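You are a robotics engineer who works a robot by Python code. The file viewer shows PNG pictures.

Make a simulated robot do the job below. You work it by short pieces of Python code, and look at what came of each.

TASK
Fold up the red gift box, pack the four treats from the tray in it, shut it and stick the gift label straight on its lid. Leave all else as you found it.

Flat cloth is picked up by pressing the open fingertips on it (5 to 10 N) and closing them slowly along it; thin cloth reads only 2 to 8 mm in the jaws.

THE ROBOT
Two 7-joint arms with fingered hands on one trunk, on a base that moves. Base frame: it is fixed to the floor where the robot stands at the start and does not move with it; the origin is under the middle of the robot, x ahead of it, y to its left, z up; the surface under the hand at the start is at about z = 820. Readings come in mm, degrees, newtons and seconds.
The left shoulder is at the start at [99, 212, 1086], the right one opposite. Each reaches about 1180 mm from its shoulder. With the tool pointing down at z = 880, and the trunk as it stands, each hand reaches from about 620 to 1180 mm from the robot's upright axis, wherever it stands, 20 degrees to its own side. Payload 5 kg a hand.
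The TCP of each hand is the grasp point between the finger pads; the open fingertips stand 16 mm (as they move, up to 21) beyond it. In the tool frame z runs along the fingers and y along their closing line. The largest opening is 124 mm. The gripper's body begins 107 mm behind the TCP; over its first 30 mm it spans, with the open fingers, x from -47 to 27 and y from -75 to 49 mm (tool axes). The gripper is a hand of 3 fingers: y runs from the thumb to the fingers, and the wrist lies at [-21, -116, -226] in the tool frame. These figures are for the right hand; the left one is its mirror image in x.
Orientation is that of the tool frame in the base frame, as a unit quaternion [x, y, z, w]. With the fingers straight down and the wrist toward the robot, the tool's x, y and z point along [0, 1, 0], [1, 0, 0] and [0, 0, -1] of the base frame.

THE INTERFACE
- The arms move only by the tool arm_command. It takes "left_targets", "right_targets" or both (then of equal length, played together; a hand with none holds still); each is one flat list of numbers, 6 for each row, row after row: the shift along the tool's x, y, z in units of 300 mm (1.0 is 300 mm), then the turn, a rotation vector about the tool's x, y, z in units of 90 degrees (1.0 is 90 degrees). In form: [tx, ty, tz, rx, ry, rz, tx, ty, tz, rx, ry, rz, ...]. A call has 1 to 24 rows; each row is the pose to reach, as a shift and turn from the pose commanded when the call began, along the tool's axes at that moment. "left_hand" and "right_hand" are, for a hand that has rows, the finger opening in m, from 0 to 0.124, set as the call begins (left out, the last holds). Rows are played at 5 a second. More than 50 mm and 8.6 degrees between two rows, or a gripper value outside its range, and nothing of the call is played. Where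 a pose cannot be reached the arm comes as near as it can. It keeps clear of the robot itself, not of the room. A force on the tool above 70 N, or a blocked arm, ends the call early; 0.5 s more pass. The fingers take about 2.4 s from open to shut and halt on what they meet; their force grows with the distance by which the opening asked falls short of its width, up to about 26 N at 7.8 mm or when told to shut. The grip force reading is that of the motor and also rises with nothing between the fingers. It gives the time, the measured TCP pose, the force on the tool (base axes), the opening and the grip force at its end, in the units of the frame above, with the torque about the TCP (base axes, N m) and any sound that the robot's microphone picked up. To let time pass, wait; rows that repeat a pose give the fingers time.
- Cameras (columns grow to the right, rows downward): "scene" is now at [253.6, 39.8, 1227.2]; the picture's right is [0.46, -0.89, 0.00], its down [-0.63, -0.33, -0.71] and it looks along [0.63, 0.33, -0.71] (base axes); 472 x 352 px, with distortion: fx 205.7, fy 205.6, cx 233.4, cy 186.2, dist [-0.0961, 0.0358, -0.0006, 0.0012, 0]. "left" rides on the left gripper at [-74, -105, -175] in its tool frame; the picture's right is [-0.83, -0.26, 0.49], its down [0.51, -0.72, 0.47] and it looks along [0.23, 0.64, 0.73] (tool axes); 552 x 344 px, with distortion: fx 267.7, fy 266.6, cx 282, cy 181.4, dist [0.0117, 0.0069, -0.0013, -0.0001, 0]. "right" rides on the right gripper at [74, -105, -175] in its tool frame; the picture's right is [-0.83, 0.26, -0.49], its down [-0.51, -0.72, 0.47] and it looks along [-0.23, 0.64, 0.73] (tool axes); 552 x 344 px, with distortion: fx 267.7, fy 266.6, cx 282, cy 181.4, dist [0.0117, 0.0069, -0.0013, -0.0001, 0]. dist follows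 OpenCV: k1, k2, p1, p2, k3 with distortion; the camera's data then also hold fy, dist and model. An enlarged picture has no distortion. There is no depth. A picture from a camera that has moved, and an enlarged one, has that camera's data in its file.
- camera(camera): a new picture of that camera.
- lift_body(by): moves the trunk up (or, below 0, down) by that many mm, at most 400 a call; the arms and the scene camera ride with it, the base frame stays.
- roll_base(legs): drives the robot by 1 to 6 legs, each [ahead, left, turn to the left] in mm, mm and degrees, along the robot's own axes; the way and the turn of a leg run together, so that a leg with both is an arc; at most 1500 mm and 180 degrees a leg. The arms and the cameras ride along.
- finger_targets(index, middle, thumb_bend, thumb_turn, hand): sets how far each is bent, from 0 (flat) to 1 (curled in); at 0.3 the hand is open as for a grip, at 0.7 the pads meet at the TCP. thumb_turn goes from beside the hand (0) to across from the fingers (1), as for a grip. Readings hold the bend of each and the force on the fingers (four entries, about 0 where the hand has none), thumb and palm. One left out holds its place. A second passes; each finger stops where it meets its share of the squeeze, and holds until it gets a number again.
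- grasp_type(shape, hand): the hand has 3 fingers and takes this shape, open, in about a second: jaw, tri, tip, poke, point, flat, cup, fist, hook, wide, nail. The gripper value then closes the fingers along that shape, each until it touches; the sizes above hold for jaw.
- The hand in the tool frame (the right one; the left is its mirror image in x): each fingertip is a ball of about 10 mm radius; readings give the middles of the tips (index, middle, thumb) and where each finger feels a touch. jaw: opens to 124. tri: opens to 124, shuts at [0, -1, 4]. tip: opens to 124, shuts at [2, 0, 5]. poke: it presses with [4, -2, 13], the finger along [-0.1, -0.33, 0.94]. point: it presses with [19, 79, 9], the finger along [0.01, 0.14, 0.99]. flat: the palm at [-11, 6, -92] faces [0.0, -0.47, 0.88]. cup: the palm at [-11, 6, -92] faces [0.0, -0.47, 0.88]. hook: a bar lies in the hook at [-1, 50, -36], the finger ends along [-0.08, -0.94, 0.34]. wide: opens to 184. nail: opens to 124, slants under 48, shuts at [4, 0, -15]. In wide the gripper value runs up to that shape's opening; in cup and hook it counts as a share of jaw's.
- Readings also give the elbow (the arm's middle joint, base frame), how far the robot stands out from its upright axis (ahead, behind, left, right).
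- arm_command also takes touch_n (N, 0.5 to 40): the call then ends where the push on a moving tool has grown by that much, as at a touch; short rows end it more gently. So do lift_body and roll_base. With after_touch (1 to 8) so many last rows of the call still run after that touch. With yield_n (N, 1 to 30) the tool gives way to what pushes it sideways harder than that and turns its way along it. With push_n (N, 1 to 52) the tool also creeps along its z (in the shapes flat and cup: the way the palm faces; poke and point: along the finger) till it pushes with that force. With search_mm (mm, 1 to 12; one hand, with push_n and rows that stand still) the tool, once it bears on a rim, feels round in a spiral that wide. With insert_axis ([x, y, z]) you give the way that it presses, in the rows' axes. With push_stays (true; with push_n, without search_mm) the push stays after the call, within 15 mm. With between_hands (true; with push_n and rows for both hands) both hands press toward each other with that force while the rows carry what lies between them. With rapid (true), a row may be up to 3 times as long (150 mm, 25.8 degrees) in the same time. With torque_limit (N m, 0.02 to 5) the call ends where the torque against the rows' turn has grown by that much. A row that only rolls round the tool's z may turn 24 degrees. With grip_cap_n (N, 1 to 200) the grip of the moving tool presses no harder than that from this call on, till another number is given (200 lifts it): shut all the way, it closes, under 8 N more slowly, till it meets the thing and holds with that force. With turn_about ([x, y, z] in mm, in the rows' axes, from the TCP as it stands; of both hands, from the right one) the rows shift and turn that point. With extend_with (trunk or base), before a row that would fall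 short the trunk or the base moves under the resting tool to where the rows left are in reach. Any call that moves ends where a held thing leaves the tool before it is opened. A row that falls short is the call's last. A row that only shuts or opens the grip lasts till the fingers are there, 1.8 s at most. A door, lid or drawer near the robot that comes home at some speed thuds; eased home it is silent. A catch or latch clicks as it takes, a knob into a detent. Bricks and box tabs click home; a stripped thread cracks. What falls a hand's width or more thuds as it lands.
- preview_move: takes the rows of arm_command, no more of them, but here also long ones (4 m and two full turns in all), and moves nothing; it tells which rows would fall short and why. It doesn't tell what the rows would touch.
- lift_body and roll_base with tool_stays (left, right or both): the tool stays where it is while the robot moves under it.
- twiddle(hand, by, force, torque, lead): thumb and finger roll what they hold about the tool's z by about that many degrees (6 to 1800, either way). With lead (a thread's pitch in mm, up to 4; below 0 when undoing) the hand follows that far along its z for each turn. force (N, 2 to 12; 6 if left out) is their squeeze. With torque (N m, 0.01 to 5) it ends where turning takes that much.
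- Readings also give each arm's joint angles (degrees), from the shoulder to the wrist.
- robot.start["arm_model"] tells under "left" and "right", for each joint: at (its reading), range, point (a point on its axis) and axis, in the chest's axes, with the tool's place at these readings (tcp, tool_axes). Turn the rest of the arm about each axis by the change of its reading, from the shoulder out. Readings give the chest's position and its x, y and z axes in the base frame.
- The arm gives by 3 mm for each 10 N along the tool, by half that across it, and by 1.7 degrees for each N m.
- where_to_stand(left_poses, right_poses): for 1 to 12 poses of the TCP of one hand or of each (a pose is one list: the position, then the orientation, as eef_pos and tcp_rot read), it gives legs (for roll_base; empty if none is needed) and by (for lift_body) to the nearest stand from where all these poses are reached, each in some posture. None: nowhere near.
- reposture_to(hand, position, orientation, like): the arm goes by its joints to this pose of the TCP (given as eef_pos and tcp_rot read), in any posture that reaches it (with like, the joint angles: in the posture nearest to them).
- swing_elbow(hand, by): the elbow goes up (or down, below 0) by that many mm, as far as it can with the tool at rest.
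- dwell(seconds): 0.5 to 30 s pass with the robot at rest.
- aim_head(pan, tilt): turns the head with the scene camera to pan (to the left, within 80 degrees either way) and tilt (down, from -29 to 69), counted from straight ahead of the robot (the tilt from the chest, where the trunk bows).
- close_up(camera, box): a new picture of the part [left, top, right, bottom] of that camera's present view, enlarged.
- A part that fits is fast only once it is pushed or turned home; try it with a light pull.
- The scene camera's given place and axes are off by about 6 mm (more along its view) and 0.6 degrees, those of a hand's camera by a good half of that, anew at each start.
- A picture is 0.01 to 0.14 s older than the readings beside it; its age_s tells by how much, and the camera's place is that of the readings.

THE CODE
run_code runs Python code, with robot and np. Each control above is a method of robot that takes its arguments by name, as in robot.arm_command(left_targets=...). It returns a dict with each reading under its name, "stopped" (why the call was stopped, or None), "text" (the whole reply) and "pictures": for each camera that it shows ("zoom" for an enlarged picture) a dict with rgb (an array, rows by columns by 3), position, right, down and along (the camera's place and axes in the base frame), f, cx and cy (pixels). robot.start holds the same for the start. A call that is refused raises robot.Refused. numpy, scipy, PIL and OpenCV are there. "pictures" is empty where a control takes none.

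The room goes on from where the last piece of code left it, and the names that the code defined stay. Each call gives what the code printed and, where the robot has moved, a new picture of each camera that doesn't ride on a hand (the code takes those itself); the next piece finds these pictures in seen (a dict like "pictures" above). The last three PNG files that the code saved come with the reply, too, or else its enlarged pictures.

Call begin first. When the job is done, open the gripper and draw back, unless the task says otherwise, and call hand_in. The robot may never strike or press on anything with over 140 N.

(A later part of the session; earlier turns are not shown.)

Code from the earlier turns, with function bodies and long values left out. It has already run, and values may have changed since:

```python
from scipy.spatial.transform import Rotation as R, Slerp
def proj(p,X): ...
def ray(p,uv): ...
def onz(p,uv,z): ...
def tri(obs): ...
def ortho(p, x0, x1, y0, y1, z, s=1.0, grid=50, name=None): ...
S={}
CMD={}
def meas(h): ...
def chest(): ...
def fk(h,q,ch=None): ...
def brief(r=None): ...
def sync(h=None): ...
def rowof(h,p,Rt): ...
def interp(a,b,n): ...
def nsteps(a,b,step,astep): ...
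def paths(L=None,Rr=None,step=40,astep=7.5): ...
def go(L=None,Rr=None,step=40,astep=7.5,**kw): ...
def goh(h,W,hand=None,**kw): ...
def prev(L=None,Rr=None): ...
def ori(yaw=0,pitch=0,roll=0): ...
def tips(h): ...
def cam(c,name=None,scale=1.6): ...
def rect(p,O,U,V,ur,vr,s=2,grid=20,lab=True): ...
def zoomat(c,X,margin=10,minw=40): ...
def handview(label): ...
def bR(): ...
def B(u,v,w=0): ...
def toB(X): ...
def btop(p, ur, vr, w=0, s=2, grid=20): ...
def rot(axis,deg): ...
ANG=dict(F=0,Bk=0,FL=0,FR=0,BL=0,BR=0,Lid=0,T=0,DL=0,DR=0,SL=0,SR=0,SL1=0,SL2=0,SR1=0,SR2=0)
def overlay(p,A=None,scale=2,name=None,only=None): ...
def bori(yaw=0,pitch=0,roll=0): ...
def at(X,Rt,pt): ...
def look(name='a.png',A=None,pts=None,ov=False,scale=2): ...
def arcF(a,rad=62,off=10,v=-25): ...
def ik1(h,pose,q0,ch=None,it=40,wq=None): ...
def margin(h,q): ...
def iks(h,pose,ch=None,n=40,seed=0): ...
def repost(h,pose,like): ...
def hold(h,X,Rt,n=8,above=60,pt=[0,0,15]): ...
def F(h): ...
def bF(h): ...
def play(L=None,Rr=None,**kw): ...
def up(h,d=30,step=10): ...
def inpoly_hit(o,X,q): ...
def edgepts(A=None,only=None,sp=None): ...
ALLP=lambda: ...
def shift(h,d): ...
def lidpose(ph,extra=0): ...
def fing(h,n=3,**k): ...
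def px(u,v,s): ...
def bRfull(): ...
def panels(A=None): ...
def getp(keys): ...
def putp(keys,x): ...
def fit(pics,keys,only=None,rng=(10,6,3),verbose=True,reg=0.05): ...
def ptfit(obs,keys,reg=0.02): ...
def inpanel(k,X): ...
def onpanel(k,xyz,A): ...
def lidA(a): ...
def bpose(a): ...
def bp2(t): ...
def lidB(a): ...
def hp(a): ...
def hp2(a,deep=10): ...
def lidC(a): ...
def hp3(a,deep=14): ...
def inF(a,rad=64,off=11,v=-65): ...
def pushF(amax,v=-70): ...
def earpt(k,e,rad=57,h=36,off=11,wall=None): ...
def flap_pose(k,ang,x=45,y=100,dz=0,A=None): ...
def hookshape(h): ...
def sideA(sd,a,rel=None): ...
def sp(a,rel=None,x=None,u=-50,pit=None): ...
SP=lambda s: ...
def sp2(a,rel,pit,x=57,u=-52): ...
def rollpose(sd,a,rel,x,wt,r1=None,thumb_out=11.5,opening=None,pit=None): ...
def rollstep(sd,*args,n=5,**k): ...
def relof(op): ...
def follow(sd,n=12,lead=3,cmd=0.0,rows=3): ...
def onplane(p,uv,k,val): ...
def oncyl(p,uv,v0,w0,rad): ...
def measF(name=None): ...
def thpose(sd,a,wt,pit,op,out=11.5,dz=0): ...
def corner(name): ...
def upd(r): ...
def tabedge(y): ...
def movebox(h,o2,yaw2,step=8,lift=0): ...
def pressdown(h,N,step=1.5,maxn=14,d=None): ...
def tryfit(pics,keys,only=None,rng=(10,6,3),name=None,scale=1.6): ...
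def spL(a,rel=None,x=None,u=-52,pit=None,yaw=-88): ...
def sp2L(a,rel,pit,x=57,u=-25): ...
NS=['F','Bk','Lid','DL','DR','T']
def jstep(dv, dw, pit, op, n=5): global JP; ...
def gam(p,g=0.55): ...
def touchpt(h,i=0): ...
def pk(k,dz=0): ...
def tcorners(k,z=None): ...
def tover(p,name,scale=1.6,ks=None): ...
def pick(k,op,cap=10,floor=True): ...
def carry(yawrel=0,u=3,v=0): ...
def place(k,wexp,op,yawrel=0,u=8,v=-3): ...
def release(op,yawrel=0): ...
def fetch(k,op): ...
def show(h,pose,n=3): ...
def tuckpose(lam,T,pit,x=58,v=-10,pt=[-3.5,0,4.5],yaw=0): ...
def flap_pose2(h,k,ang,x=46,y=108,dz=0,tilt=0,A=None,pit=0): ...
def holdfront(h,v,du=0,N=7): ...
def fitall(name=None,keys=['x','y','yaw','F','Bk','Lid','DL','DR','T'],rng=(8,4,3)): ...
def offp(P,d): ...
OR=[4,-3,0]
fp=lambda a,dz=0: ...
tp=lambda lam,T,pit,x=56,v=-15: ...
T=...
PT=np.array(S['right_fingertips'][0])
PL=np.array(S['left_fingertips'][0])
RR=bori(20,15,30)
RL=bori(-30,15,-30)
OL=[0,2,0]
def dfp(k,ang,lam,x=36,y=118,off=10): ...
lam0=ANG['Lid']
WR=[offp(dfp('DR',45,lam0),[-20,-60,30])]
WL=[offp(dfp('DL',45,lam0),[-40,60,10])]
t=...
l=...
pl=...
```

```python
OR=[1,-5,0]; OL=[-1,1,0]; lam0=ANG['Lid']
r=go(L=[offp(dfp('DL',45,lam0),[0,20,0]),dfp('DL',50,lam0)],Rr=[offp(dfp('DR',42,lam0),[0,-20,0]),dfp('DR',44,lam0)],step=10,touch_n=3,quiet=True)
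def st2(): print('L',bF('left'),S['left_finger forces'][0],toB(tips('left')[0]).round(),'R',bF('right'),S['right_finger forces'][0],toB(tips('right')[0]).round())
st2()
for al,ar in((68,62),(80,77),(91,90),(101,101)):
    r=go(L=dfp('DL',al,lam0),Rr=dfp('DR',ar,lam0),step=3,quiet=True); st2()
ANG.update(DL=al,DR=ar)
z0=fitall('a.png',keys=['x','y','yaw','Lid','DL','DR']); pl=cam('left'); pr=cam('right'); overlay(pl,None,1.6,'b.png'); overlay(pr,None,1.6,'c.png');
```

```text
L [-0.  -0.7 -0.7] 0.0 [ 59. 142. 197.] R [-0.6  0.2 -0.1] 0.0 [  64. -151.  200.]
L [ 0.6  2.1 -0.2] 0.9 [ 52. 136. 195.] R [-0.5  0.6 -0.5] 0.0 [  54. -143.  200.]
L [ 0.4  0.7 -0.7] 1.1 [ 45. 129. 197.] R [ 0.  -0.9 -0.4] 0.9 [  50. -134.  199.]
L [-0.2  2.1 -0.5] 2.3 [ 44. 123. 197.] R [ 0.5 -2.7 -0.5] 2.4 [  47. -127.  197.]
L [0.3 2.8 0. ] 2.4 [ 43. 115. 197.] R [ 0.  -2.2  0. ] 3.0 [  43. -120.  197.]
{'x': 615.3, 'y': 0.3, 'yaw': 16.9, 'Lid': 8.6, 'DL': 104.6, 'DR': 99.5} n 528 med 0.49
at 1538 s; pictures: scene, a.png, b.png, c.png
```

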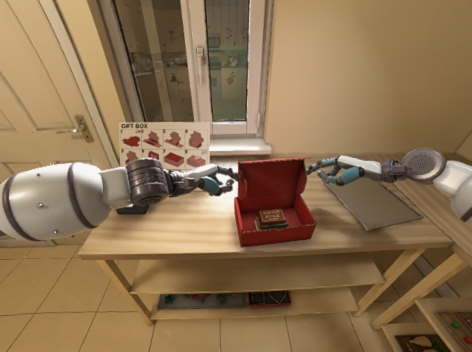

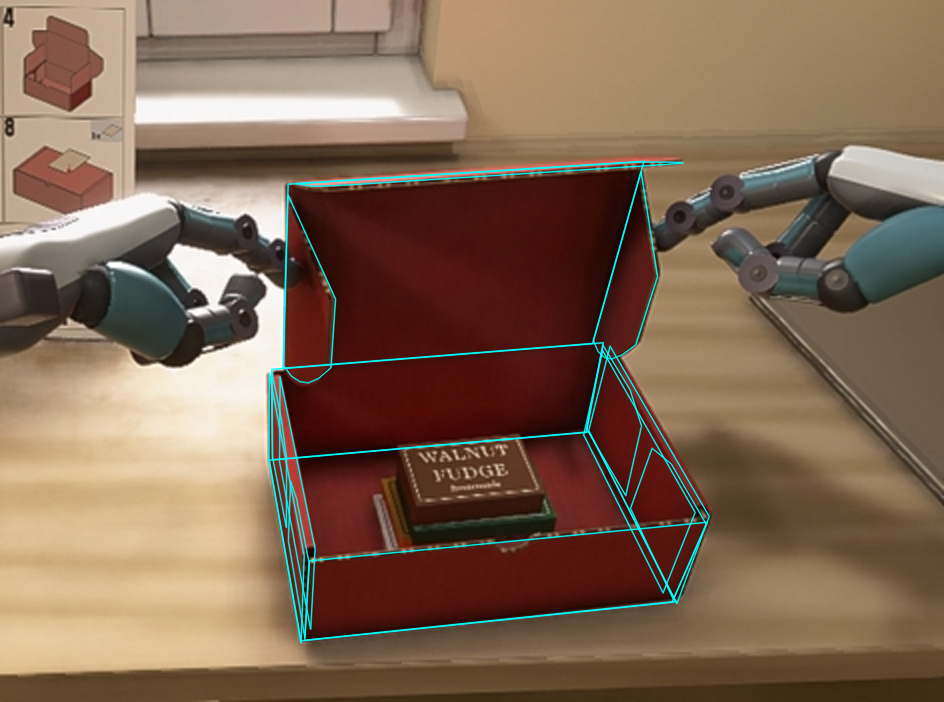

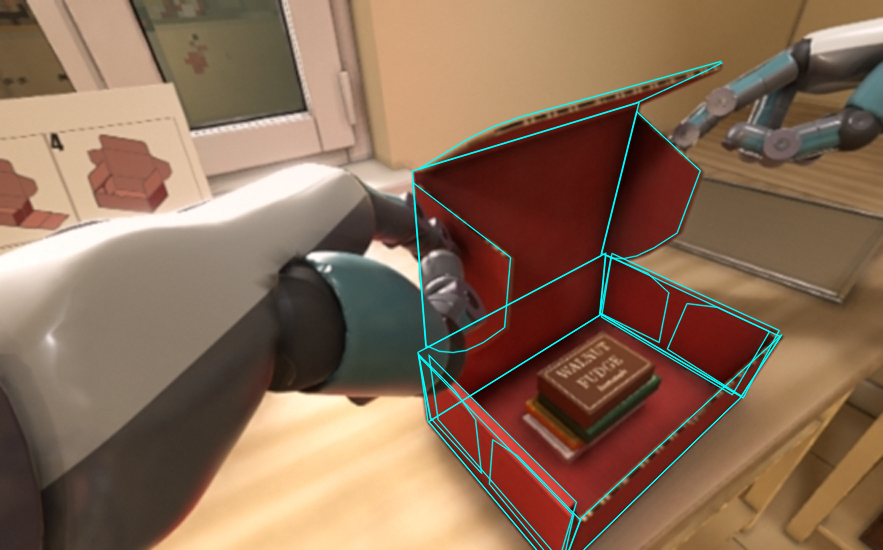

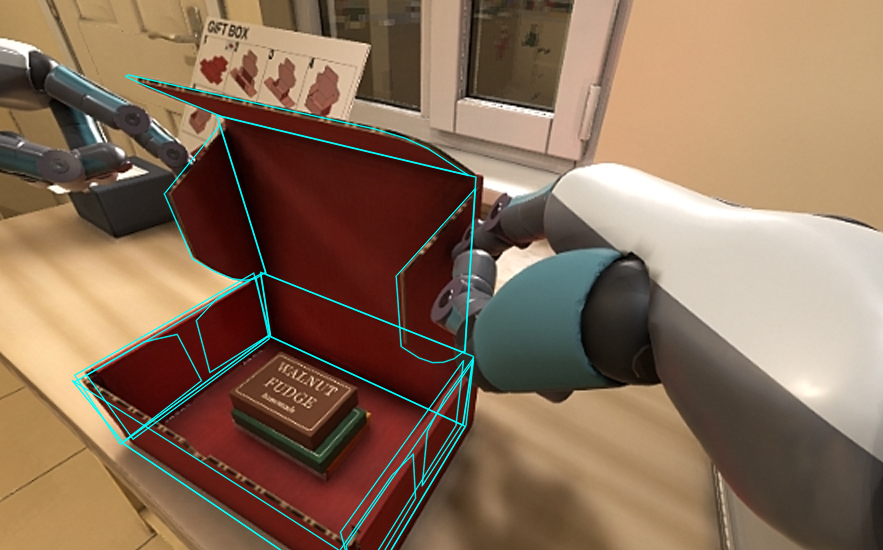

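```python
OR=[1,-3.5,0]; OL=[-1,2,0]
for l in (14,20,26,32,38):
    r=go(L=dfp('DL',101,l),Rr=dfp('DR',101,l),step=4,quiet=True); print(l,end=' '); st2()
ANG.update(Lid=l-4)
z0=fitall('a.png',keys=['x','y','yaw','Lid','DL','DR','T'],rng=(14,8,4,3)); pl=cam('left'); pr=cam('right'); overlay(pl,None,1.6,'b.png'); overlay(pr,None,1.6,'c.png');
```

```text
14 L [-0.5  1.2 -0.5] 1.3 [ 28. 118. 190.] R [ 0.  -2.3  0.3] 1.7 [  31. -118.  193.]
20 L [0.7 1.8 1.1] 1.0 [ 21. 115. 188.] R [ 1.1 -0.4 -0.5] 1.2 [  21. -119.  187.]
26 L [-0.5  1.5  1.3] 0.9 [  7. 117. 178.] R [ 0.4 -1.7  0.1] 0.7 [   8. -118.  178.]
32 L [ 0.4  0.3 -0.2] 0.1 [ -3. 117. 169.] R [ 0.7 -0.1 -0.1] 0.1 [  -1. -117.  169.]
38 L [ 0.1 -0.6 -0.1] 0.1 [-13. 118. 159.] R [-0.8  0.8 -0.3] 0.0 [  -8. -118.  160.]
{'x': 615.9, 'y': -0.0, 'yaw': 16.9, 'Lid': 26.1, 'DL': 82.7, 'DR': 83.9, 'T': 86.4} n 309 med 0.47
at 1544 s; pictures: scene, a.png, b.png, c.png
```

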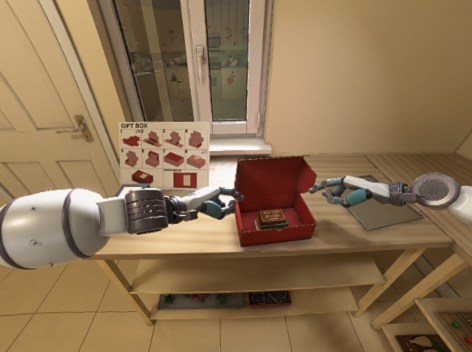

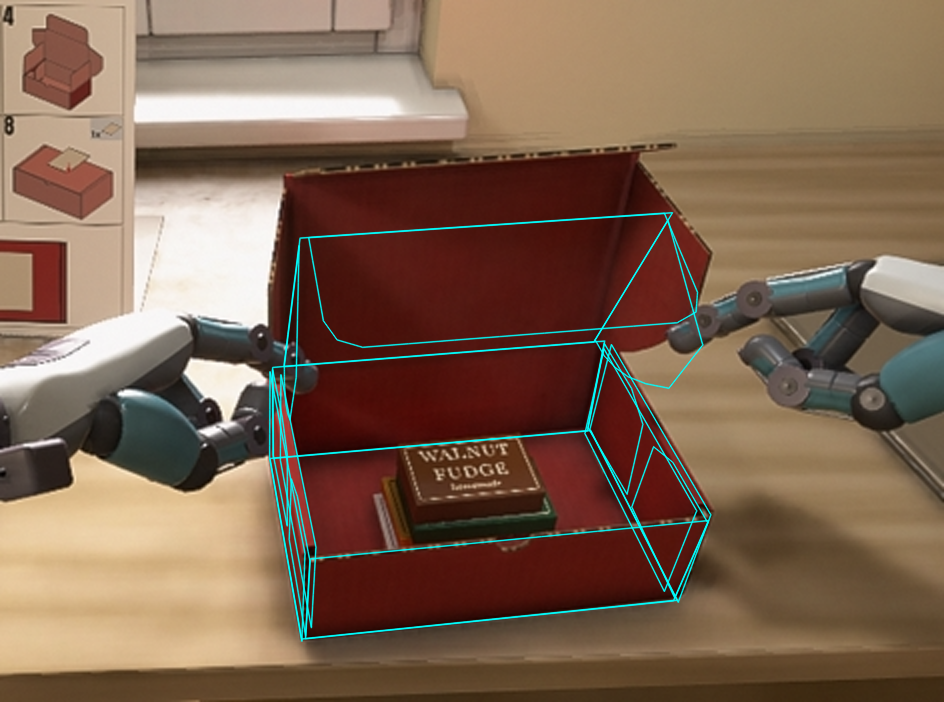

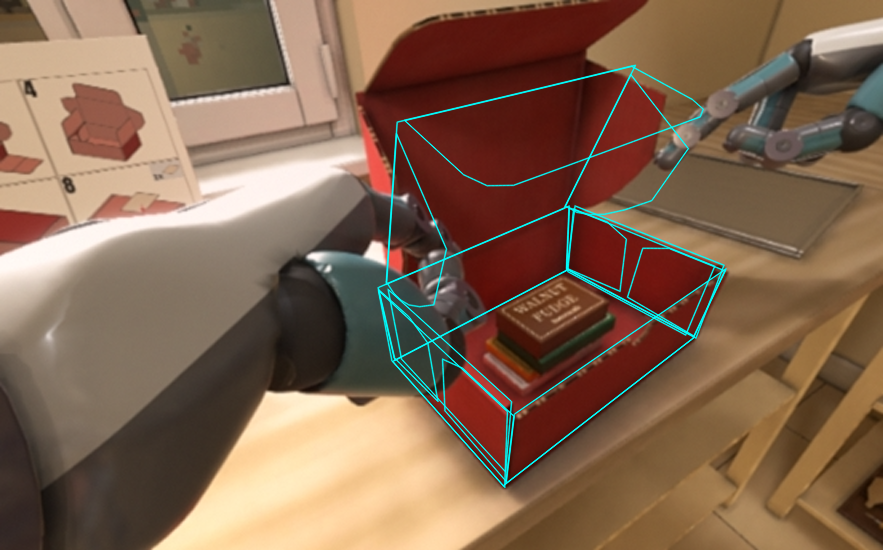

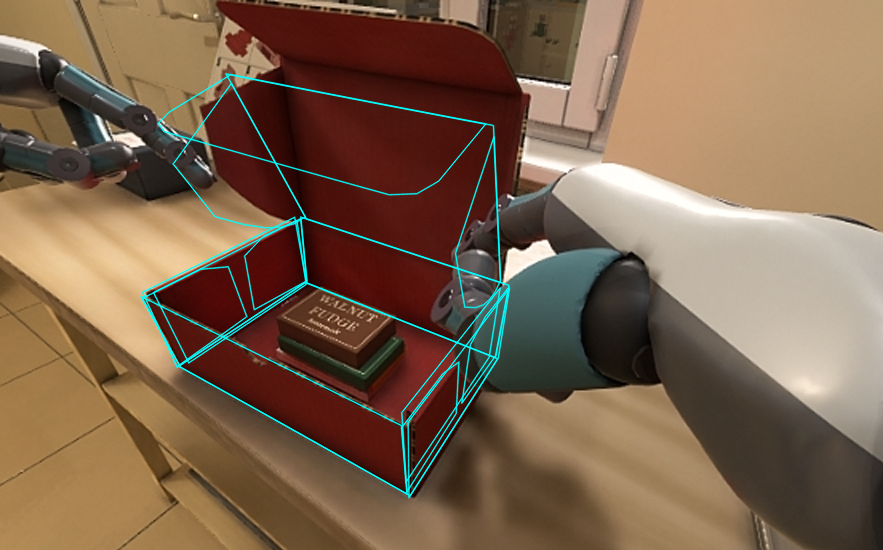

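```python
go(L=shift('left',[0,110,40]),Rr=shift('right',[0,-110,40]),step=20,quiet=True)
upd(robot.grasp_type(shape='jaw',hand='right')); upd(robot.grasp_type(shape='jaw',hand='left'))
play(L=[CMD['left']]*10,Rr=[CMD['right']]*10,lh=0.038,rh=0.038,quiet=True); print(S['left_fingertips'],S['right_fingertips'])
ANG.update(Lid=7,DL=75,DR=72,T=57,Bk=86); z0=fitall('a.png',rng=(10,6,3))
def cornerpose(h,lam,out=0,back=0,s=120,rho=45,yaw=30,n_th=33,v_th=115.5):
    sg=1 if h=='right' else -1
    o,M=panels({'Lid':lam})[1]['Lid']; e,t,n=M.T     # e along lid, t left, n inner normal
    Lf=R.from_matrix(np.c_[-n,t,e])                    # frame that equals the box frame for an upright lid
    Rt=Lf*ori(sg*yaw,0,sg*rho)
    X=o+e*s+t*(-sg*(v_th+out))+n*(n_th-back)
    return offp(at(X,Rt,np.array(S[h+'_fingertips'][2]) if 0 else [0,-29.5,4.5]),OR if h=='right' else OL)
lam0=ANG['Lid']
for h in('left','right'):
    p,Rt=cornerpose(h,lam0); print(h,[inpanel('Lid',p+Rt.apply(t)).round() for t in S[h+'_fingertips']])
    for l,o in((lam0,70),(lam0,0),(60,0)): show(h,cornerpose(h,l,out=o),2)
t=prev(L=[cornerpose('left',lam0,out=80,back=8),cornerpose('left',lam0),cornerpose('left',35),cornerpose('left',62)],Rr=[cornerpose('right',lam0,out=80,back=8),cornerpose('right',lam0),cornerpose('right',35),cornerpose('right',62)])
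p,Rt=cornerpose('left',lam0,out=80,back=8); print(p,p+Rt.apply([0,55,-55]),p+Rt.apply([47,49,-120]))
```

```text
[[-6.7, 28.3, 4.6], [15.6, 29.1, 5.0], [0.1, -29.3, 4.1]] [[7.6, 29.1, 5.0], [-15.2, 28.3, 5.0], [-0.2, -29.4, 4.2]]
{'x': 615.5, 'y': 1.0, 'yaw': 17.5, 'F': 86.6, 'Bk': 86.5, 'Lid': 3.8, 'DL': 76.2, 'DR': 69.6, 'T': 58.4} n 539 med 0.18
left [array([125.,  84., -14.]), array([109.,  97., -22.]), array([120., 118.,  34.])]
   [(46, [78, 45, -41, 98, 87, -59, 33]), (46, [96, 53, -69, 98, 100, -44, 31])]
   [(47, [86, 42, -53, 97, 85, -53, 38]), (47, [77, 35, -37, 97, 77, -64, 37])]
   [(20, [38, 17, -14, 124, 43, -46, -10]), (20, [37, 16, -13, 124, 44, -47, -11])]
right [array([125., -85., -16.]), array([109., -99., -23.]), array([ 120., -119.,   32.])]
   [(21, [89, 30, -28, 55, 96, -94, -13]), (18, [87, 28, -22, 55, 91, -97, -13])]
   [(39, [97, 39, -60, 64, 120, -76, -11]), (24, [85, 29, -28, 64, 95, -91, -6])]
   [(46, [54, 49, -25, 98, -56, 46, 119]), (46, [52, 44, -18, 98, 117, -51, -57])]
every row is in reach
[ 639.8  203.2 1027. ] [ 701.7  229.2 1066.3] [ 713.   307.8 1079.2]
at 1552 s; pictures: scene, a.png
```

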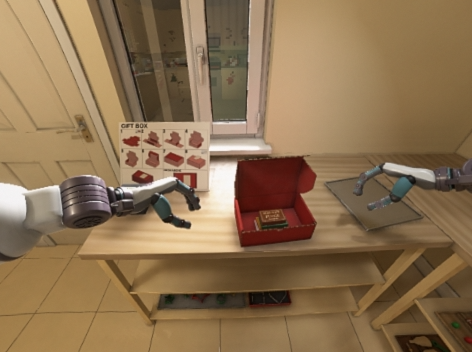

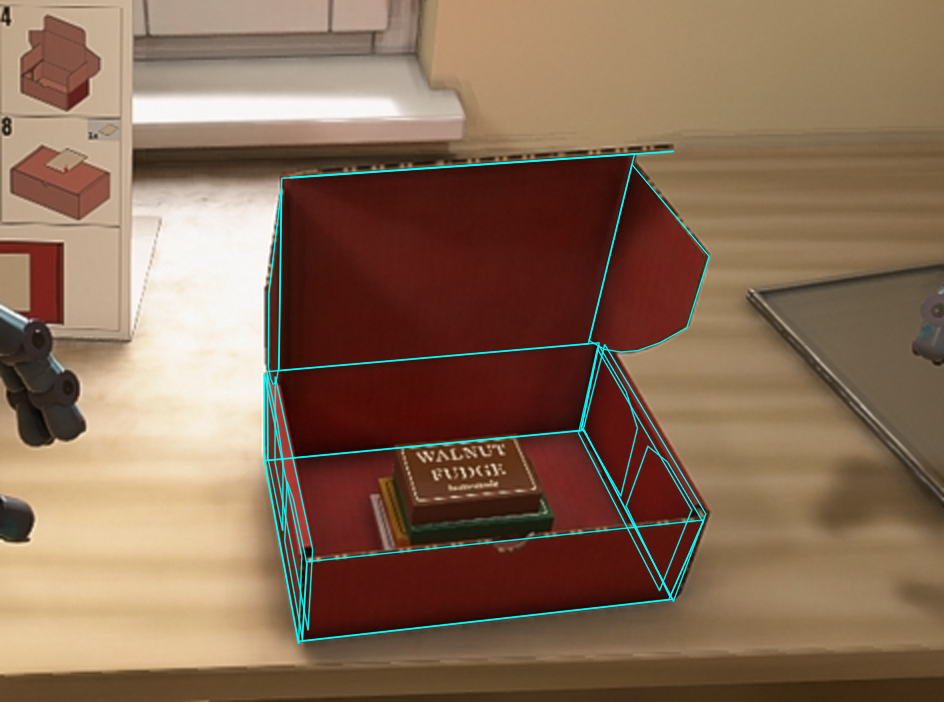

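```python
def cp2(lam,**k): return dict(L=cornerpose('left',lam,**k),Rr=cornerpose('right',lam,**k))
def st3():
    print('L',bF('left'),S['left_finger forces'][:2],S['left_finger forces'][4],'R',bF('right'),S['right_finger forces'][:2],S['right_finger forces'][4])
r=go(**cp2(lam0,out=80,back=5),step=20,quiet=True)
r=go(**cp2(lam0,out=30,back=4),step=8,touch_n=3,quiet=True); st3()
if not r['stopped']:
    for o,b in((18,2),(8,0),(0,-2)):
        r=go(**cp2(lam0,out=o,back=b),step=4,quiet=True); st3()
    ANG.update(DL=100,DR=100)
z0=fitall('a.png',keys=['x','y','yaw','Lid','DL','DR']); pl=cam('left'); pr=cam('right'); overlay(pl,None,1.6,'b.png'); overlay(pr,None,1.6,'c.png');
```

```text
L [-0.   0.2  0.4] [0.1, 0.1] 0.0 R [0.5 0.  0. ] [0.0, 0.0] 0.0
L [-0.2  0.1  0.9] [0.0, 0.0] 0.1 R [0.1 0.3 0.1] [0.0, 0.0] 0.1
L [-0.4  0.8  0.4] [0.2, 0.0] 0.7 R [-0.1 -0.7  0.6] [0.0, 0.0] 1.0
L [1.1 1.5 0. ] [1.0, 0.1] 1.4 R [-0.1 -2.4  0.8] [0.1, 0.1] 2.2
{'x': 615.3, 'y': 0.5, 'yaw': 17.0, 'Lid': 5.3, 'DL': 94.9, 'DR': 96.4} n 529 med 0.49
at 1560 s; pictures: scene, a.png, b.png, c.png
```

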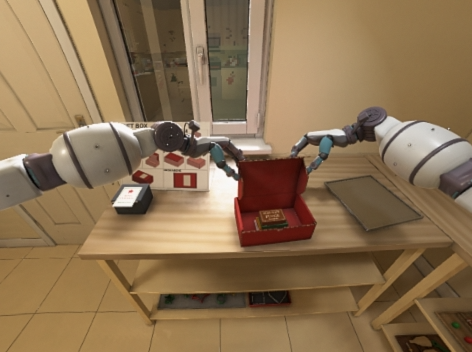

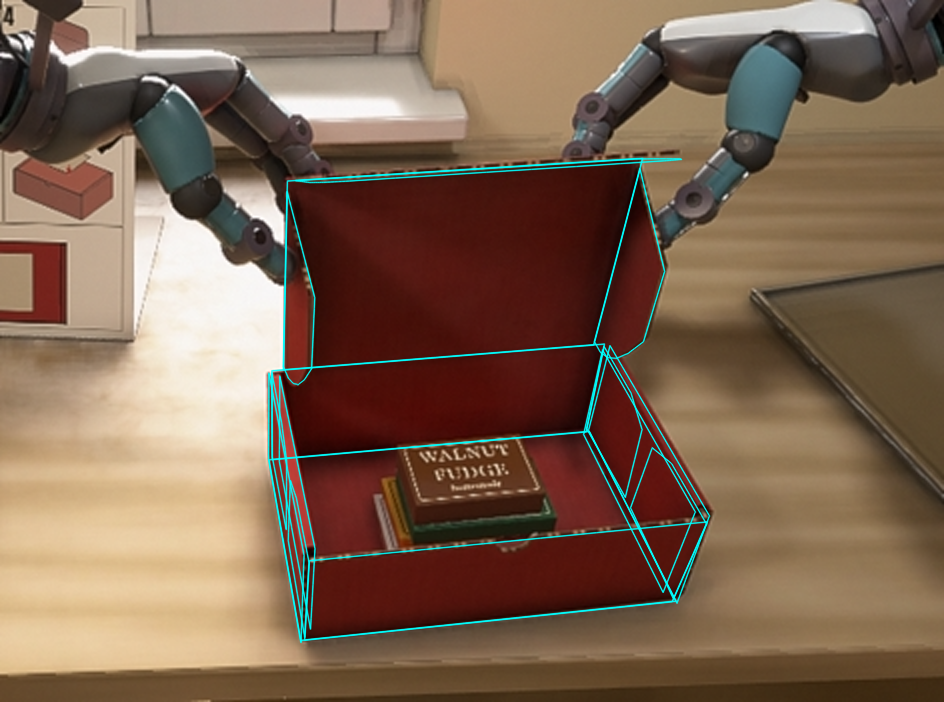

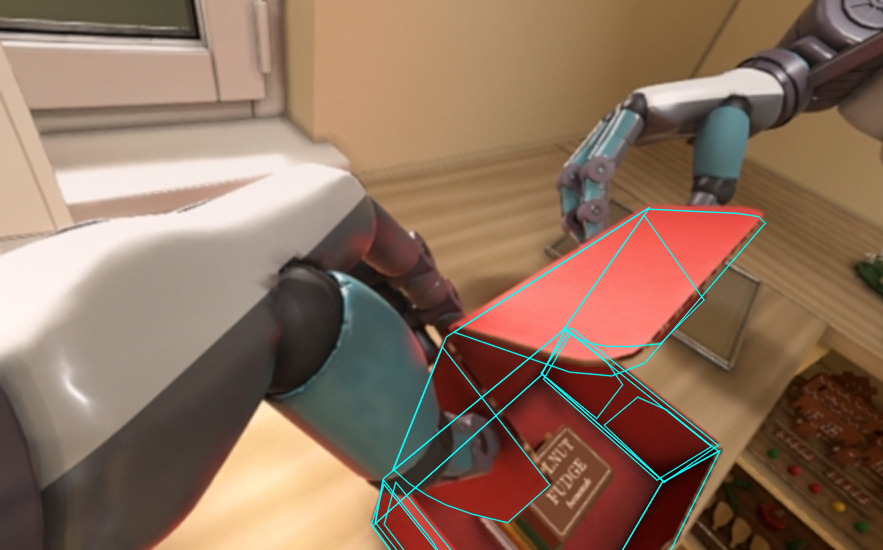

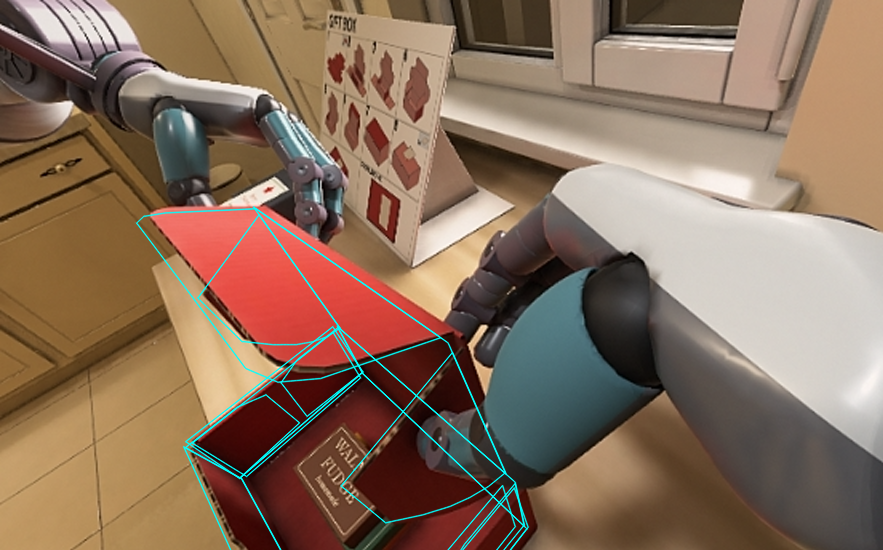

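```python
OR=[1,-4,0]; OL=[-1,1.5,0]
for l in (lam0+2,12,19,26,33,40):
    r=go(**cp2(l,out=-2.5,back=-2),step=4,astep=2.5,quiet=True); print(round(l),end=' '); st3()
    if r['stopped'] or max(np.linalg.norm(F('left')),np.linalg.norm(F('right')))>10: break
ANG.update(Lid=l,DL=97,DR=97)
z0=fitall('a.png',keys=['x','y','yaw','Lid','T'],rng=(10,6,3)); pl=cam('left'); pr=cam('right'); overlay(pl,None,1.6,'b.png'); overlay(pr,None,1.6,'c.png');
```

```text
6 L [0.7 2.2 0.3] [1.2, 0.0] 1.6 R [-0.2 -1.5  0.5] [0.0, 0.0] 2.3
12 L [-0.6  1.4  0.4] [0.8, 0.0] 1.9 R [ 0.3 -1.2  0.4] [0.1, 0.0] 1.6
19 L [-0.2  0.6  0.7] [1.2, 0.1] 1.8 R [-0.4 -1.   0.2] [0.0, 0.0] 1.3
26 L [0.2 1.9 0.5] [1.5, 0.1] 1.7 R [-0.4 -1.6  0.3] [0.4, 0.1] 1.5
33 L [0.3 0.3 1.1] [1.7, 0.0] 1.7 R [-0.1 -2.6  0.9] [0.5, 0.1] 1.7
40 L [0.8 0.8 1.5] [1.3, 0.0] 1.2 R [ 0.5 -0.7  0.7] [1.0, 0.0] 1.3
{'x': 612.1, 'y': -1.8, 'yaw': 17.0, 'Lid': 37.0, 'T': 58.1} n 440 med 0.48
at 1568 s; pictures: scene, a.png, b.png, c.png
```

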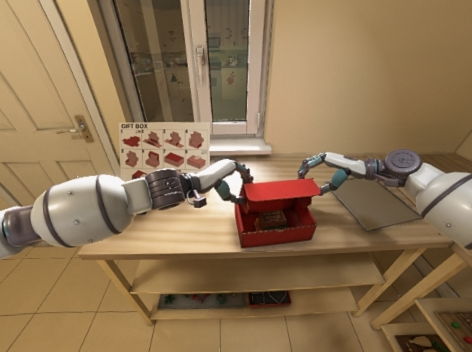

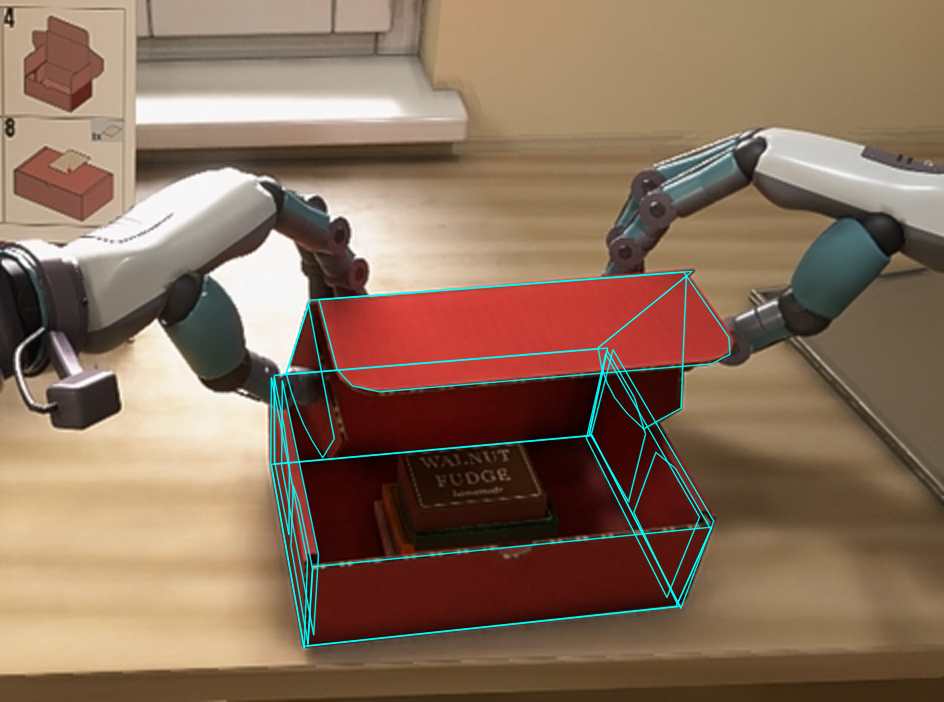

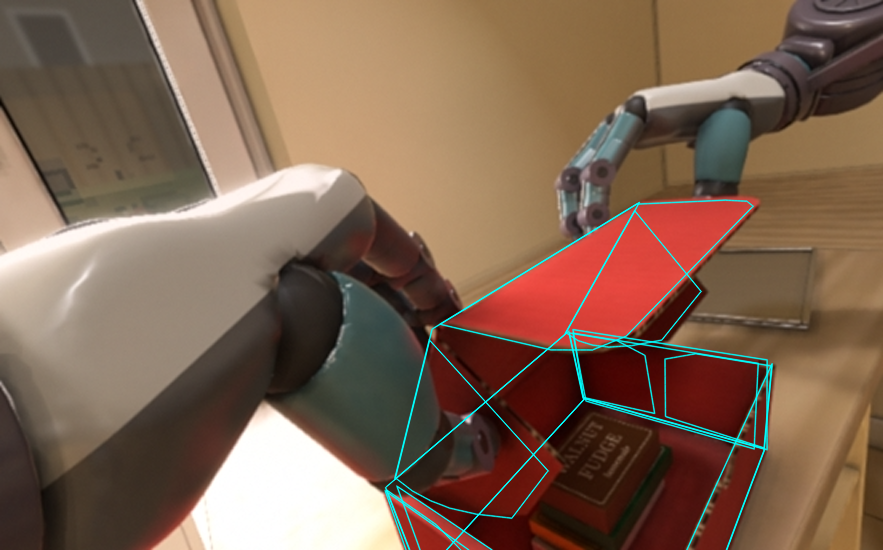

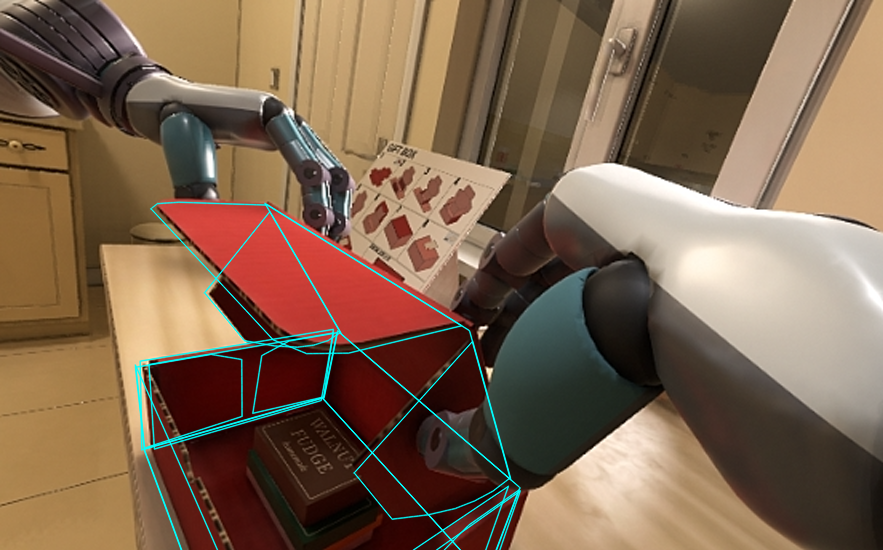

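```python
OR=[2,-3,0]; OL=[1,2.5,0]
for l in (45,51,57):
    r=go(**cp2(l,out=-1 if l<55 else 2,back=-2),step=4,astep=2.5,quiet=True); print(round(l),end=' '); st3()
    if r['stopped'] or max(np.linalg.norm(F('left')),np.linalg.norm(F('right')))>10: break
r=go(Rr=[cornerpose('right',57,out=25,back=6),cornerpose('right',57,out=70,back=12)],step=8,quiet=True); st3()
ANG.update(Lid=54,DR=90,DL=92)
z0=fitall('a.png',keys=['x','y','yaw','Lid','T'],rng=(10,6,3)); pl=cam('left'); pr=cam('right'); overlay(pl,None,1.6,'b.png'); overlay(pr,None,1.6,'c.png');
```

```text
45 L [0.9 0.9 1.7] [1.5, 0.1] 1.3 R [ 0.1 -1.2  0.2] [0.7, 0.1] 1.2
51 L [0.8 1.9 1.7] [2.1, 0.1] 1.5 R [ 0.2 -1.   0.2] [0.5, 0.0] 1.5
57 L [0.4 0.5 1.6] [1.0, 0.0] 1.0 R [ 0.4 -0.7  0.3] [0.7, 0.0] 0.8
L [0.4 1.4 1.5] [0.8, 0.1] 1.2 R [-0.3 -1.2 -0.2] [0.0, 0.1] 0.1
{'x': 607.7, 'y': -1.3, 'yaw': 17.6, 'Lid': 54.3, 'T': 59.7} n 524 med 0.4
at 1574 s; pictures: scene, a.png, b.png, c.png
```

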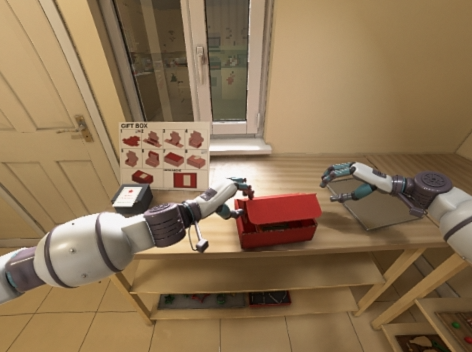

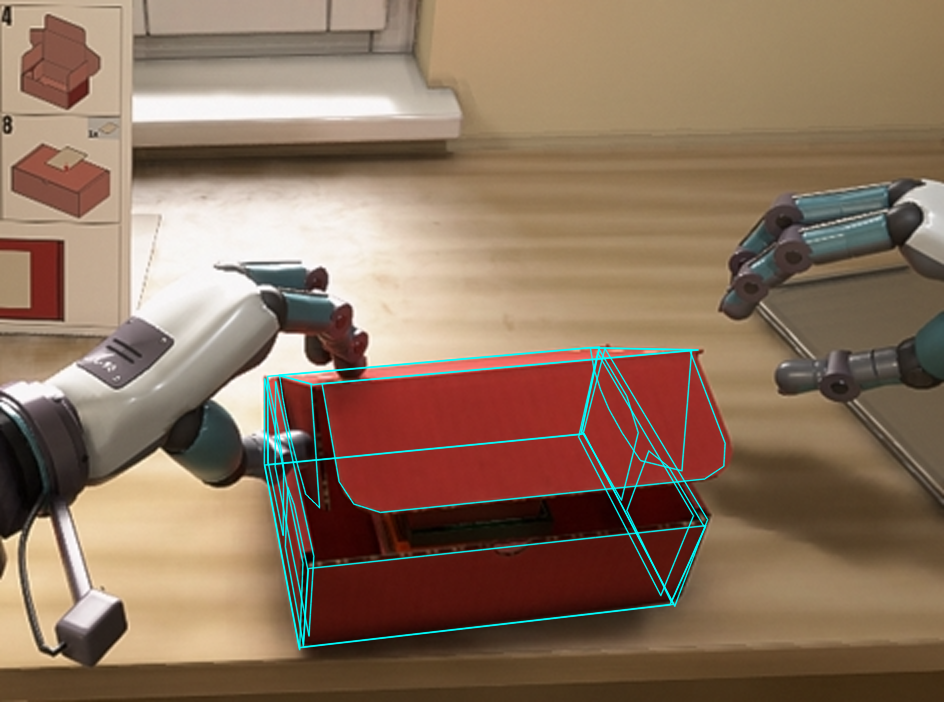

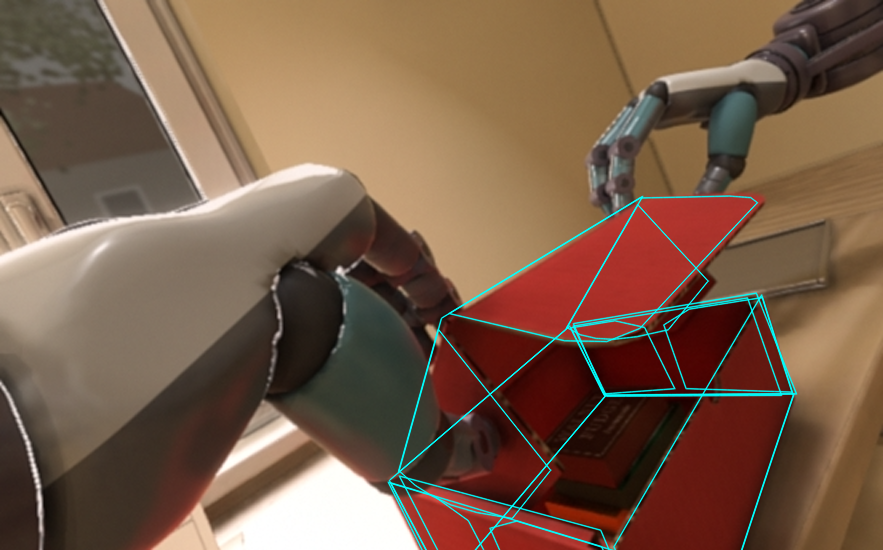

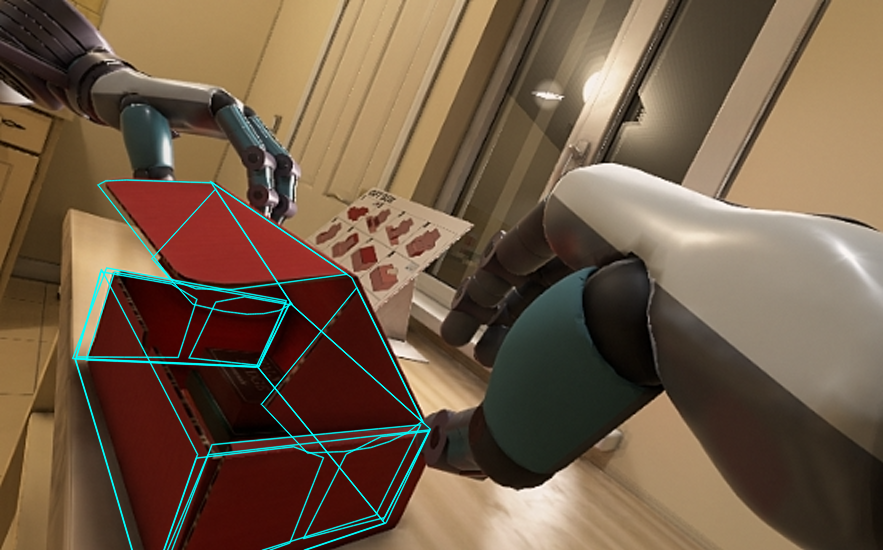

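```python
IX=[8,10,5]; Rl=bori(75,5)
def lidpt(lam,s=110,v=-10,n=-10.5): return onpanel('Lid',[s,v,n],{'Lid':lam})
OR=[2,-4,0]
lp=lambda lam,n=-10.5,s=110: offp(at(lidpt(lam,s=s,n=n),Rl,IX),OR)
W=[shift('right',[10,-10,70]),(lp(54,-60)[0]+bR().apply([0,-50,20]),Rl),lp(54,-25)]
t=prev(Rr=W+[lp(82)])
if 'every row' in t:
    go(Rr=W,rh=0.0,step=15,quiet=True)
    r=go(Rr=lp(55.5),step=3,quiet=True); st3()
    r=go(L=[cornerpose('left',57,out=28,back=8),cornerpose('left',57,out=75,back=15)],step=8,quiet=True); st3()
    for l in (62,69,76,81):
        r=go(Rr=lp(l),step=4,quiet=True); print(l,end=' '); st3()
        if np.linalg.norm(F('right'))>8: break
    ANG.update(Lid=l)
    z0=fitall('a.png',keys=['x','y','yaw','Lid','T'],rng=(10,6,3)); pl=cam('left'); overlay(pl,None,1.6,'b.png')
```

```text
every row is in reach
STOPPED stopped in row 7 (left hand): the held thing left the tool; the commanded pose is now the measured one
L [0.6 0.1 0.3] [0.0, 0.1] 0.9 R [ 1.2 -0.2  0.9] [0.2, 0.1] 0.0
L [0.2 0.8 0.2] [0.0, 0.1] 0.1 R [ 0.5 -0.1  1.4] [0.1, 0.0] 0.0
62 L [0.2 1.  0.3] [0.0, 0.0] 0.1 R [1.5 0.2 1.3] [0.0, 0.0] 0.0
69 L [-0.2  0.3 -0.5] [0.1, 0.1] 0.0 R [2.  0.8 1. ] [0.0, 0.0] 0.0
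76 L [ 0.2 -0.1  1.1] [0.0, 0.0] 0.0 R [ 1.3 -0.2  1.8] [0.0, 0.1] 0.0
81 L [-0.6  0.1  0. ] [0.0, 0.0] 0.0 R [ 1.4 -0.   1.6] [0.0, 0.0] 0.0
{'x': 605.9, 'y': -2.6, 'yaw': 17.4, 'Lid': 81.5, 'T': 53.4} n 426 med 0.07
at 1588 s; pictures: scene, a.png, b.png
```

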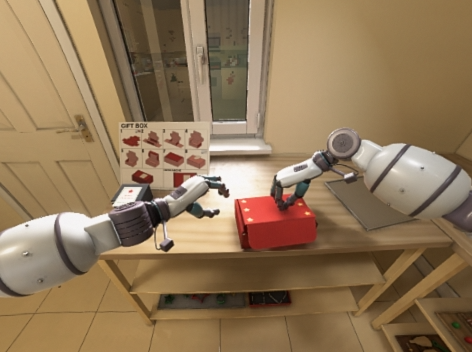

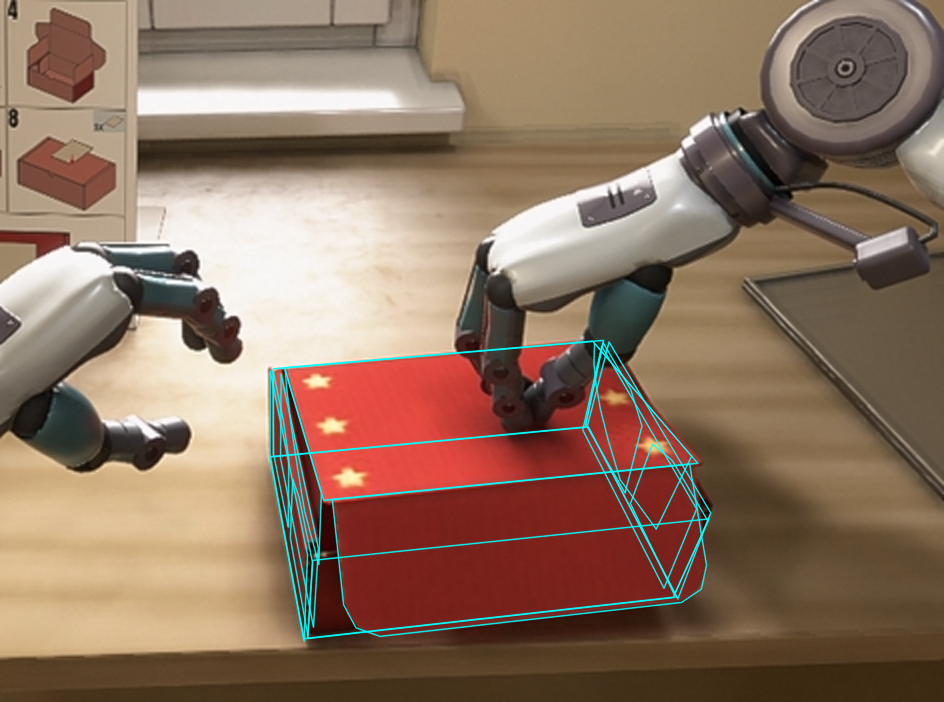

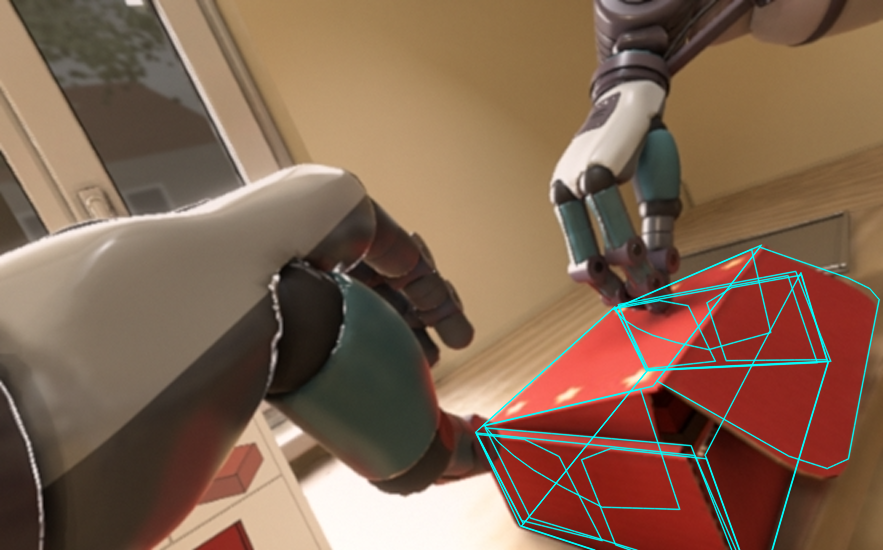

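```python
for l in (72,62,54,46,40):
    r=go(Rr=lp(l),step=5,quiet=True); print(l,end=' '); st3()
go(Rr=[lp(40,-40)],step=10,quiet=True)
ANG.update(Lid=54,T=58)
z0=fitall('a.png',keys=['x','y','yaw','Lid','T'],rng=(16,10,6,3)); pl=cam('left'); tryfit([pl],['x','y','yaw','Lid','T','F','Bk'],only=NS+['SL','SR'],name='b.png');
```

```text
72 L [-0.3 -0.2 -0.4] [0.0, 0.0] 0.0 R [ 0.5 -0.7  0. ] [0.1, 0.0] 0.1
62 L [ 0.  -0.2 -0.4] [0.0, 0.0] 0.0 R [ 0.2  0.4 -0.3] [0.0, 0.0] 0.0
54 L [-0.1  0.6  0. ] [0.0, 0.0] 0.0 R [-0.6 -1.   0. ] [0.0, 0.0] 0.1
46 L [-0.1  0.3 -0.2] [0.0, 0.1] 0.0 R [0.1 0.3 0.7] [0.0, 0.0] 0.0
40 L [ 0.8 -0.1  0.2] [0.0, 0.0] 0.0 R [-0.5 -0.4 -0.3] [0.1, 0.0] 0.0
{'x': 606.0, 'y': -1.5, 'yaw': 17.4, 'Lid': 52.0, 'T': 84.2} n 389 med 0.4
{'x': 606.1, 'y': 0.8, 'yaw': 16.9, 'Lid': 41.1, 'T': 96.8, 'F': 85.8, 'Bk': 97.2} n 153 med 0.3
  offset in box frame [0.8 2.2 0. ]
at 1594 s; pictures: scene, a.png, b.png
```

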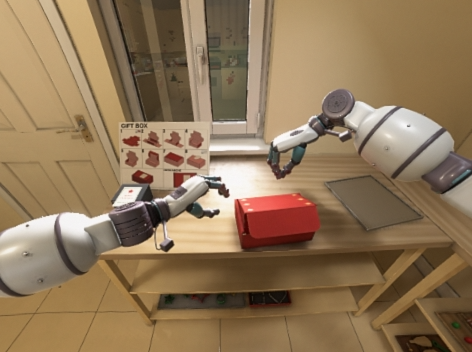

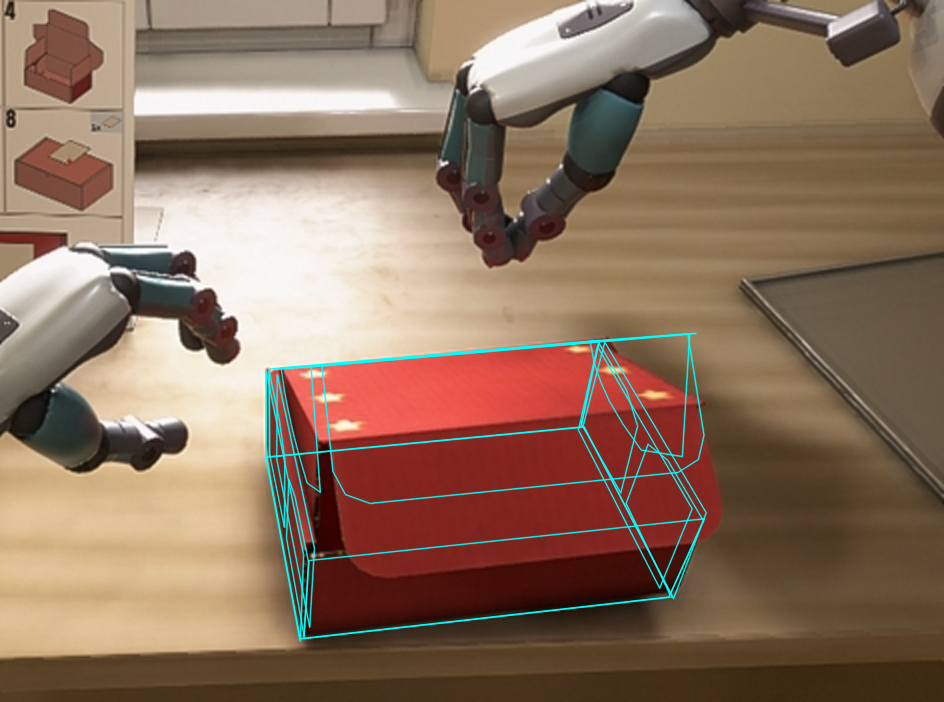

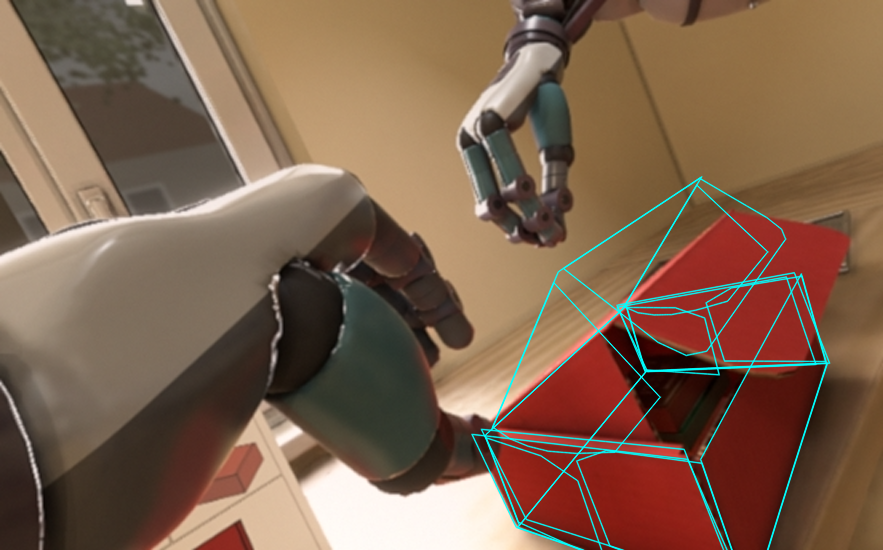

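```python
ANG.update(Lid=69,T=57)
z0=fitall('a.png',keys=['x','y','yaw','Lid','T'],rng=(10,6,3))
play(L=[CMD['left']]*6,lh=0.075,quiet=True); TL=np.array(S['left_fingertips'][2]); print(S['left_fingertips'])
RLs=CMD['left'][1]; OL=[0,2,0]
def under(lam,T=None,v=92,x=48,n=14): 
    return offp(at(onpanel('T',[x,v,n],{'Lid':lam,'T':T or ANG['T']}),RLs,TL),OL)
l0=ANG['Lid']
W=[under(l0,v=175,n=17),under(l0,v=130,n=17),under(l0,n=17)]
t=prev(L=W+[under(40)])
for w in (W[2],under(40)): print([inpanel('T',w[0]+w[1].apply(q)).round() for q in S['left_fingertips']],toB(w[0]+w[1].apply(TL)).round(),toB(w[0]+w[1].apply([0,-83,-80])).round(),toB(w[0]+w[1].apply([21,-116,-226])).round())
if 'every row' in t:
    go(L=W[0],step=15,quiet=True); r=go(L=W[1:],step=6,touch_n=2.5,quiet=True); st3()
    pl=cam('left'); overlay(pl,None,1.6,'b.png'); fitall('c.png',keys=['Lid','T'])
```

```text
{'x': 606.8, 'y': -1.9, 'yaw': 17.6, 'Lid': 67.6, 'T': 57.4} n 488 med 0.26
[[-8.4, 47.7, 3.9], [14.6, 46.9, 5.0], [0.0, -48.4, 3.7]]
every row is in reach
[array([-24.,  41., -18.]), array([-37.,  54.,  -5.]), array([48., 94., 17.])] [-88.  94. 110.] [-135.  163.  145.] [-188.  281.  222.]
[array([-93.,  41., -69.]), array([-106.,   54.,  -56.]), array([-21.,  94., -34.])] [-55.  94. 189.] [-103.  163.  224.] [-156.  281.  301.]
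L [0.1 0.4 0.4] [0.0, 0.1] 0.1 R [0.5 0.  0. ] [0.0, 0.0] 0.0
{'Lid': 65.7, 'T': 55.3} n 286 med 0.78
at 1602 s; pictures: scene, a.png, b.png, c.png
```

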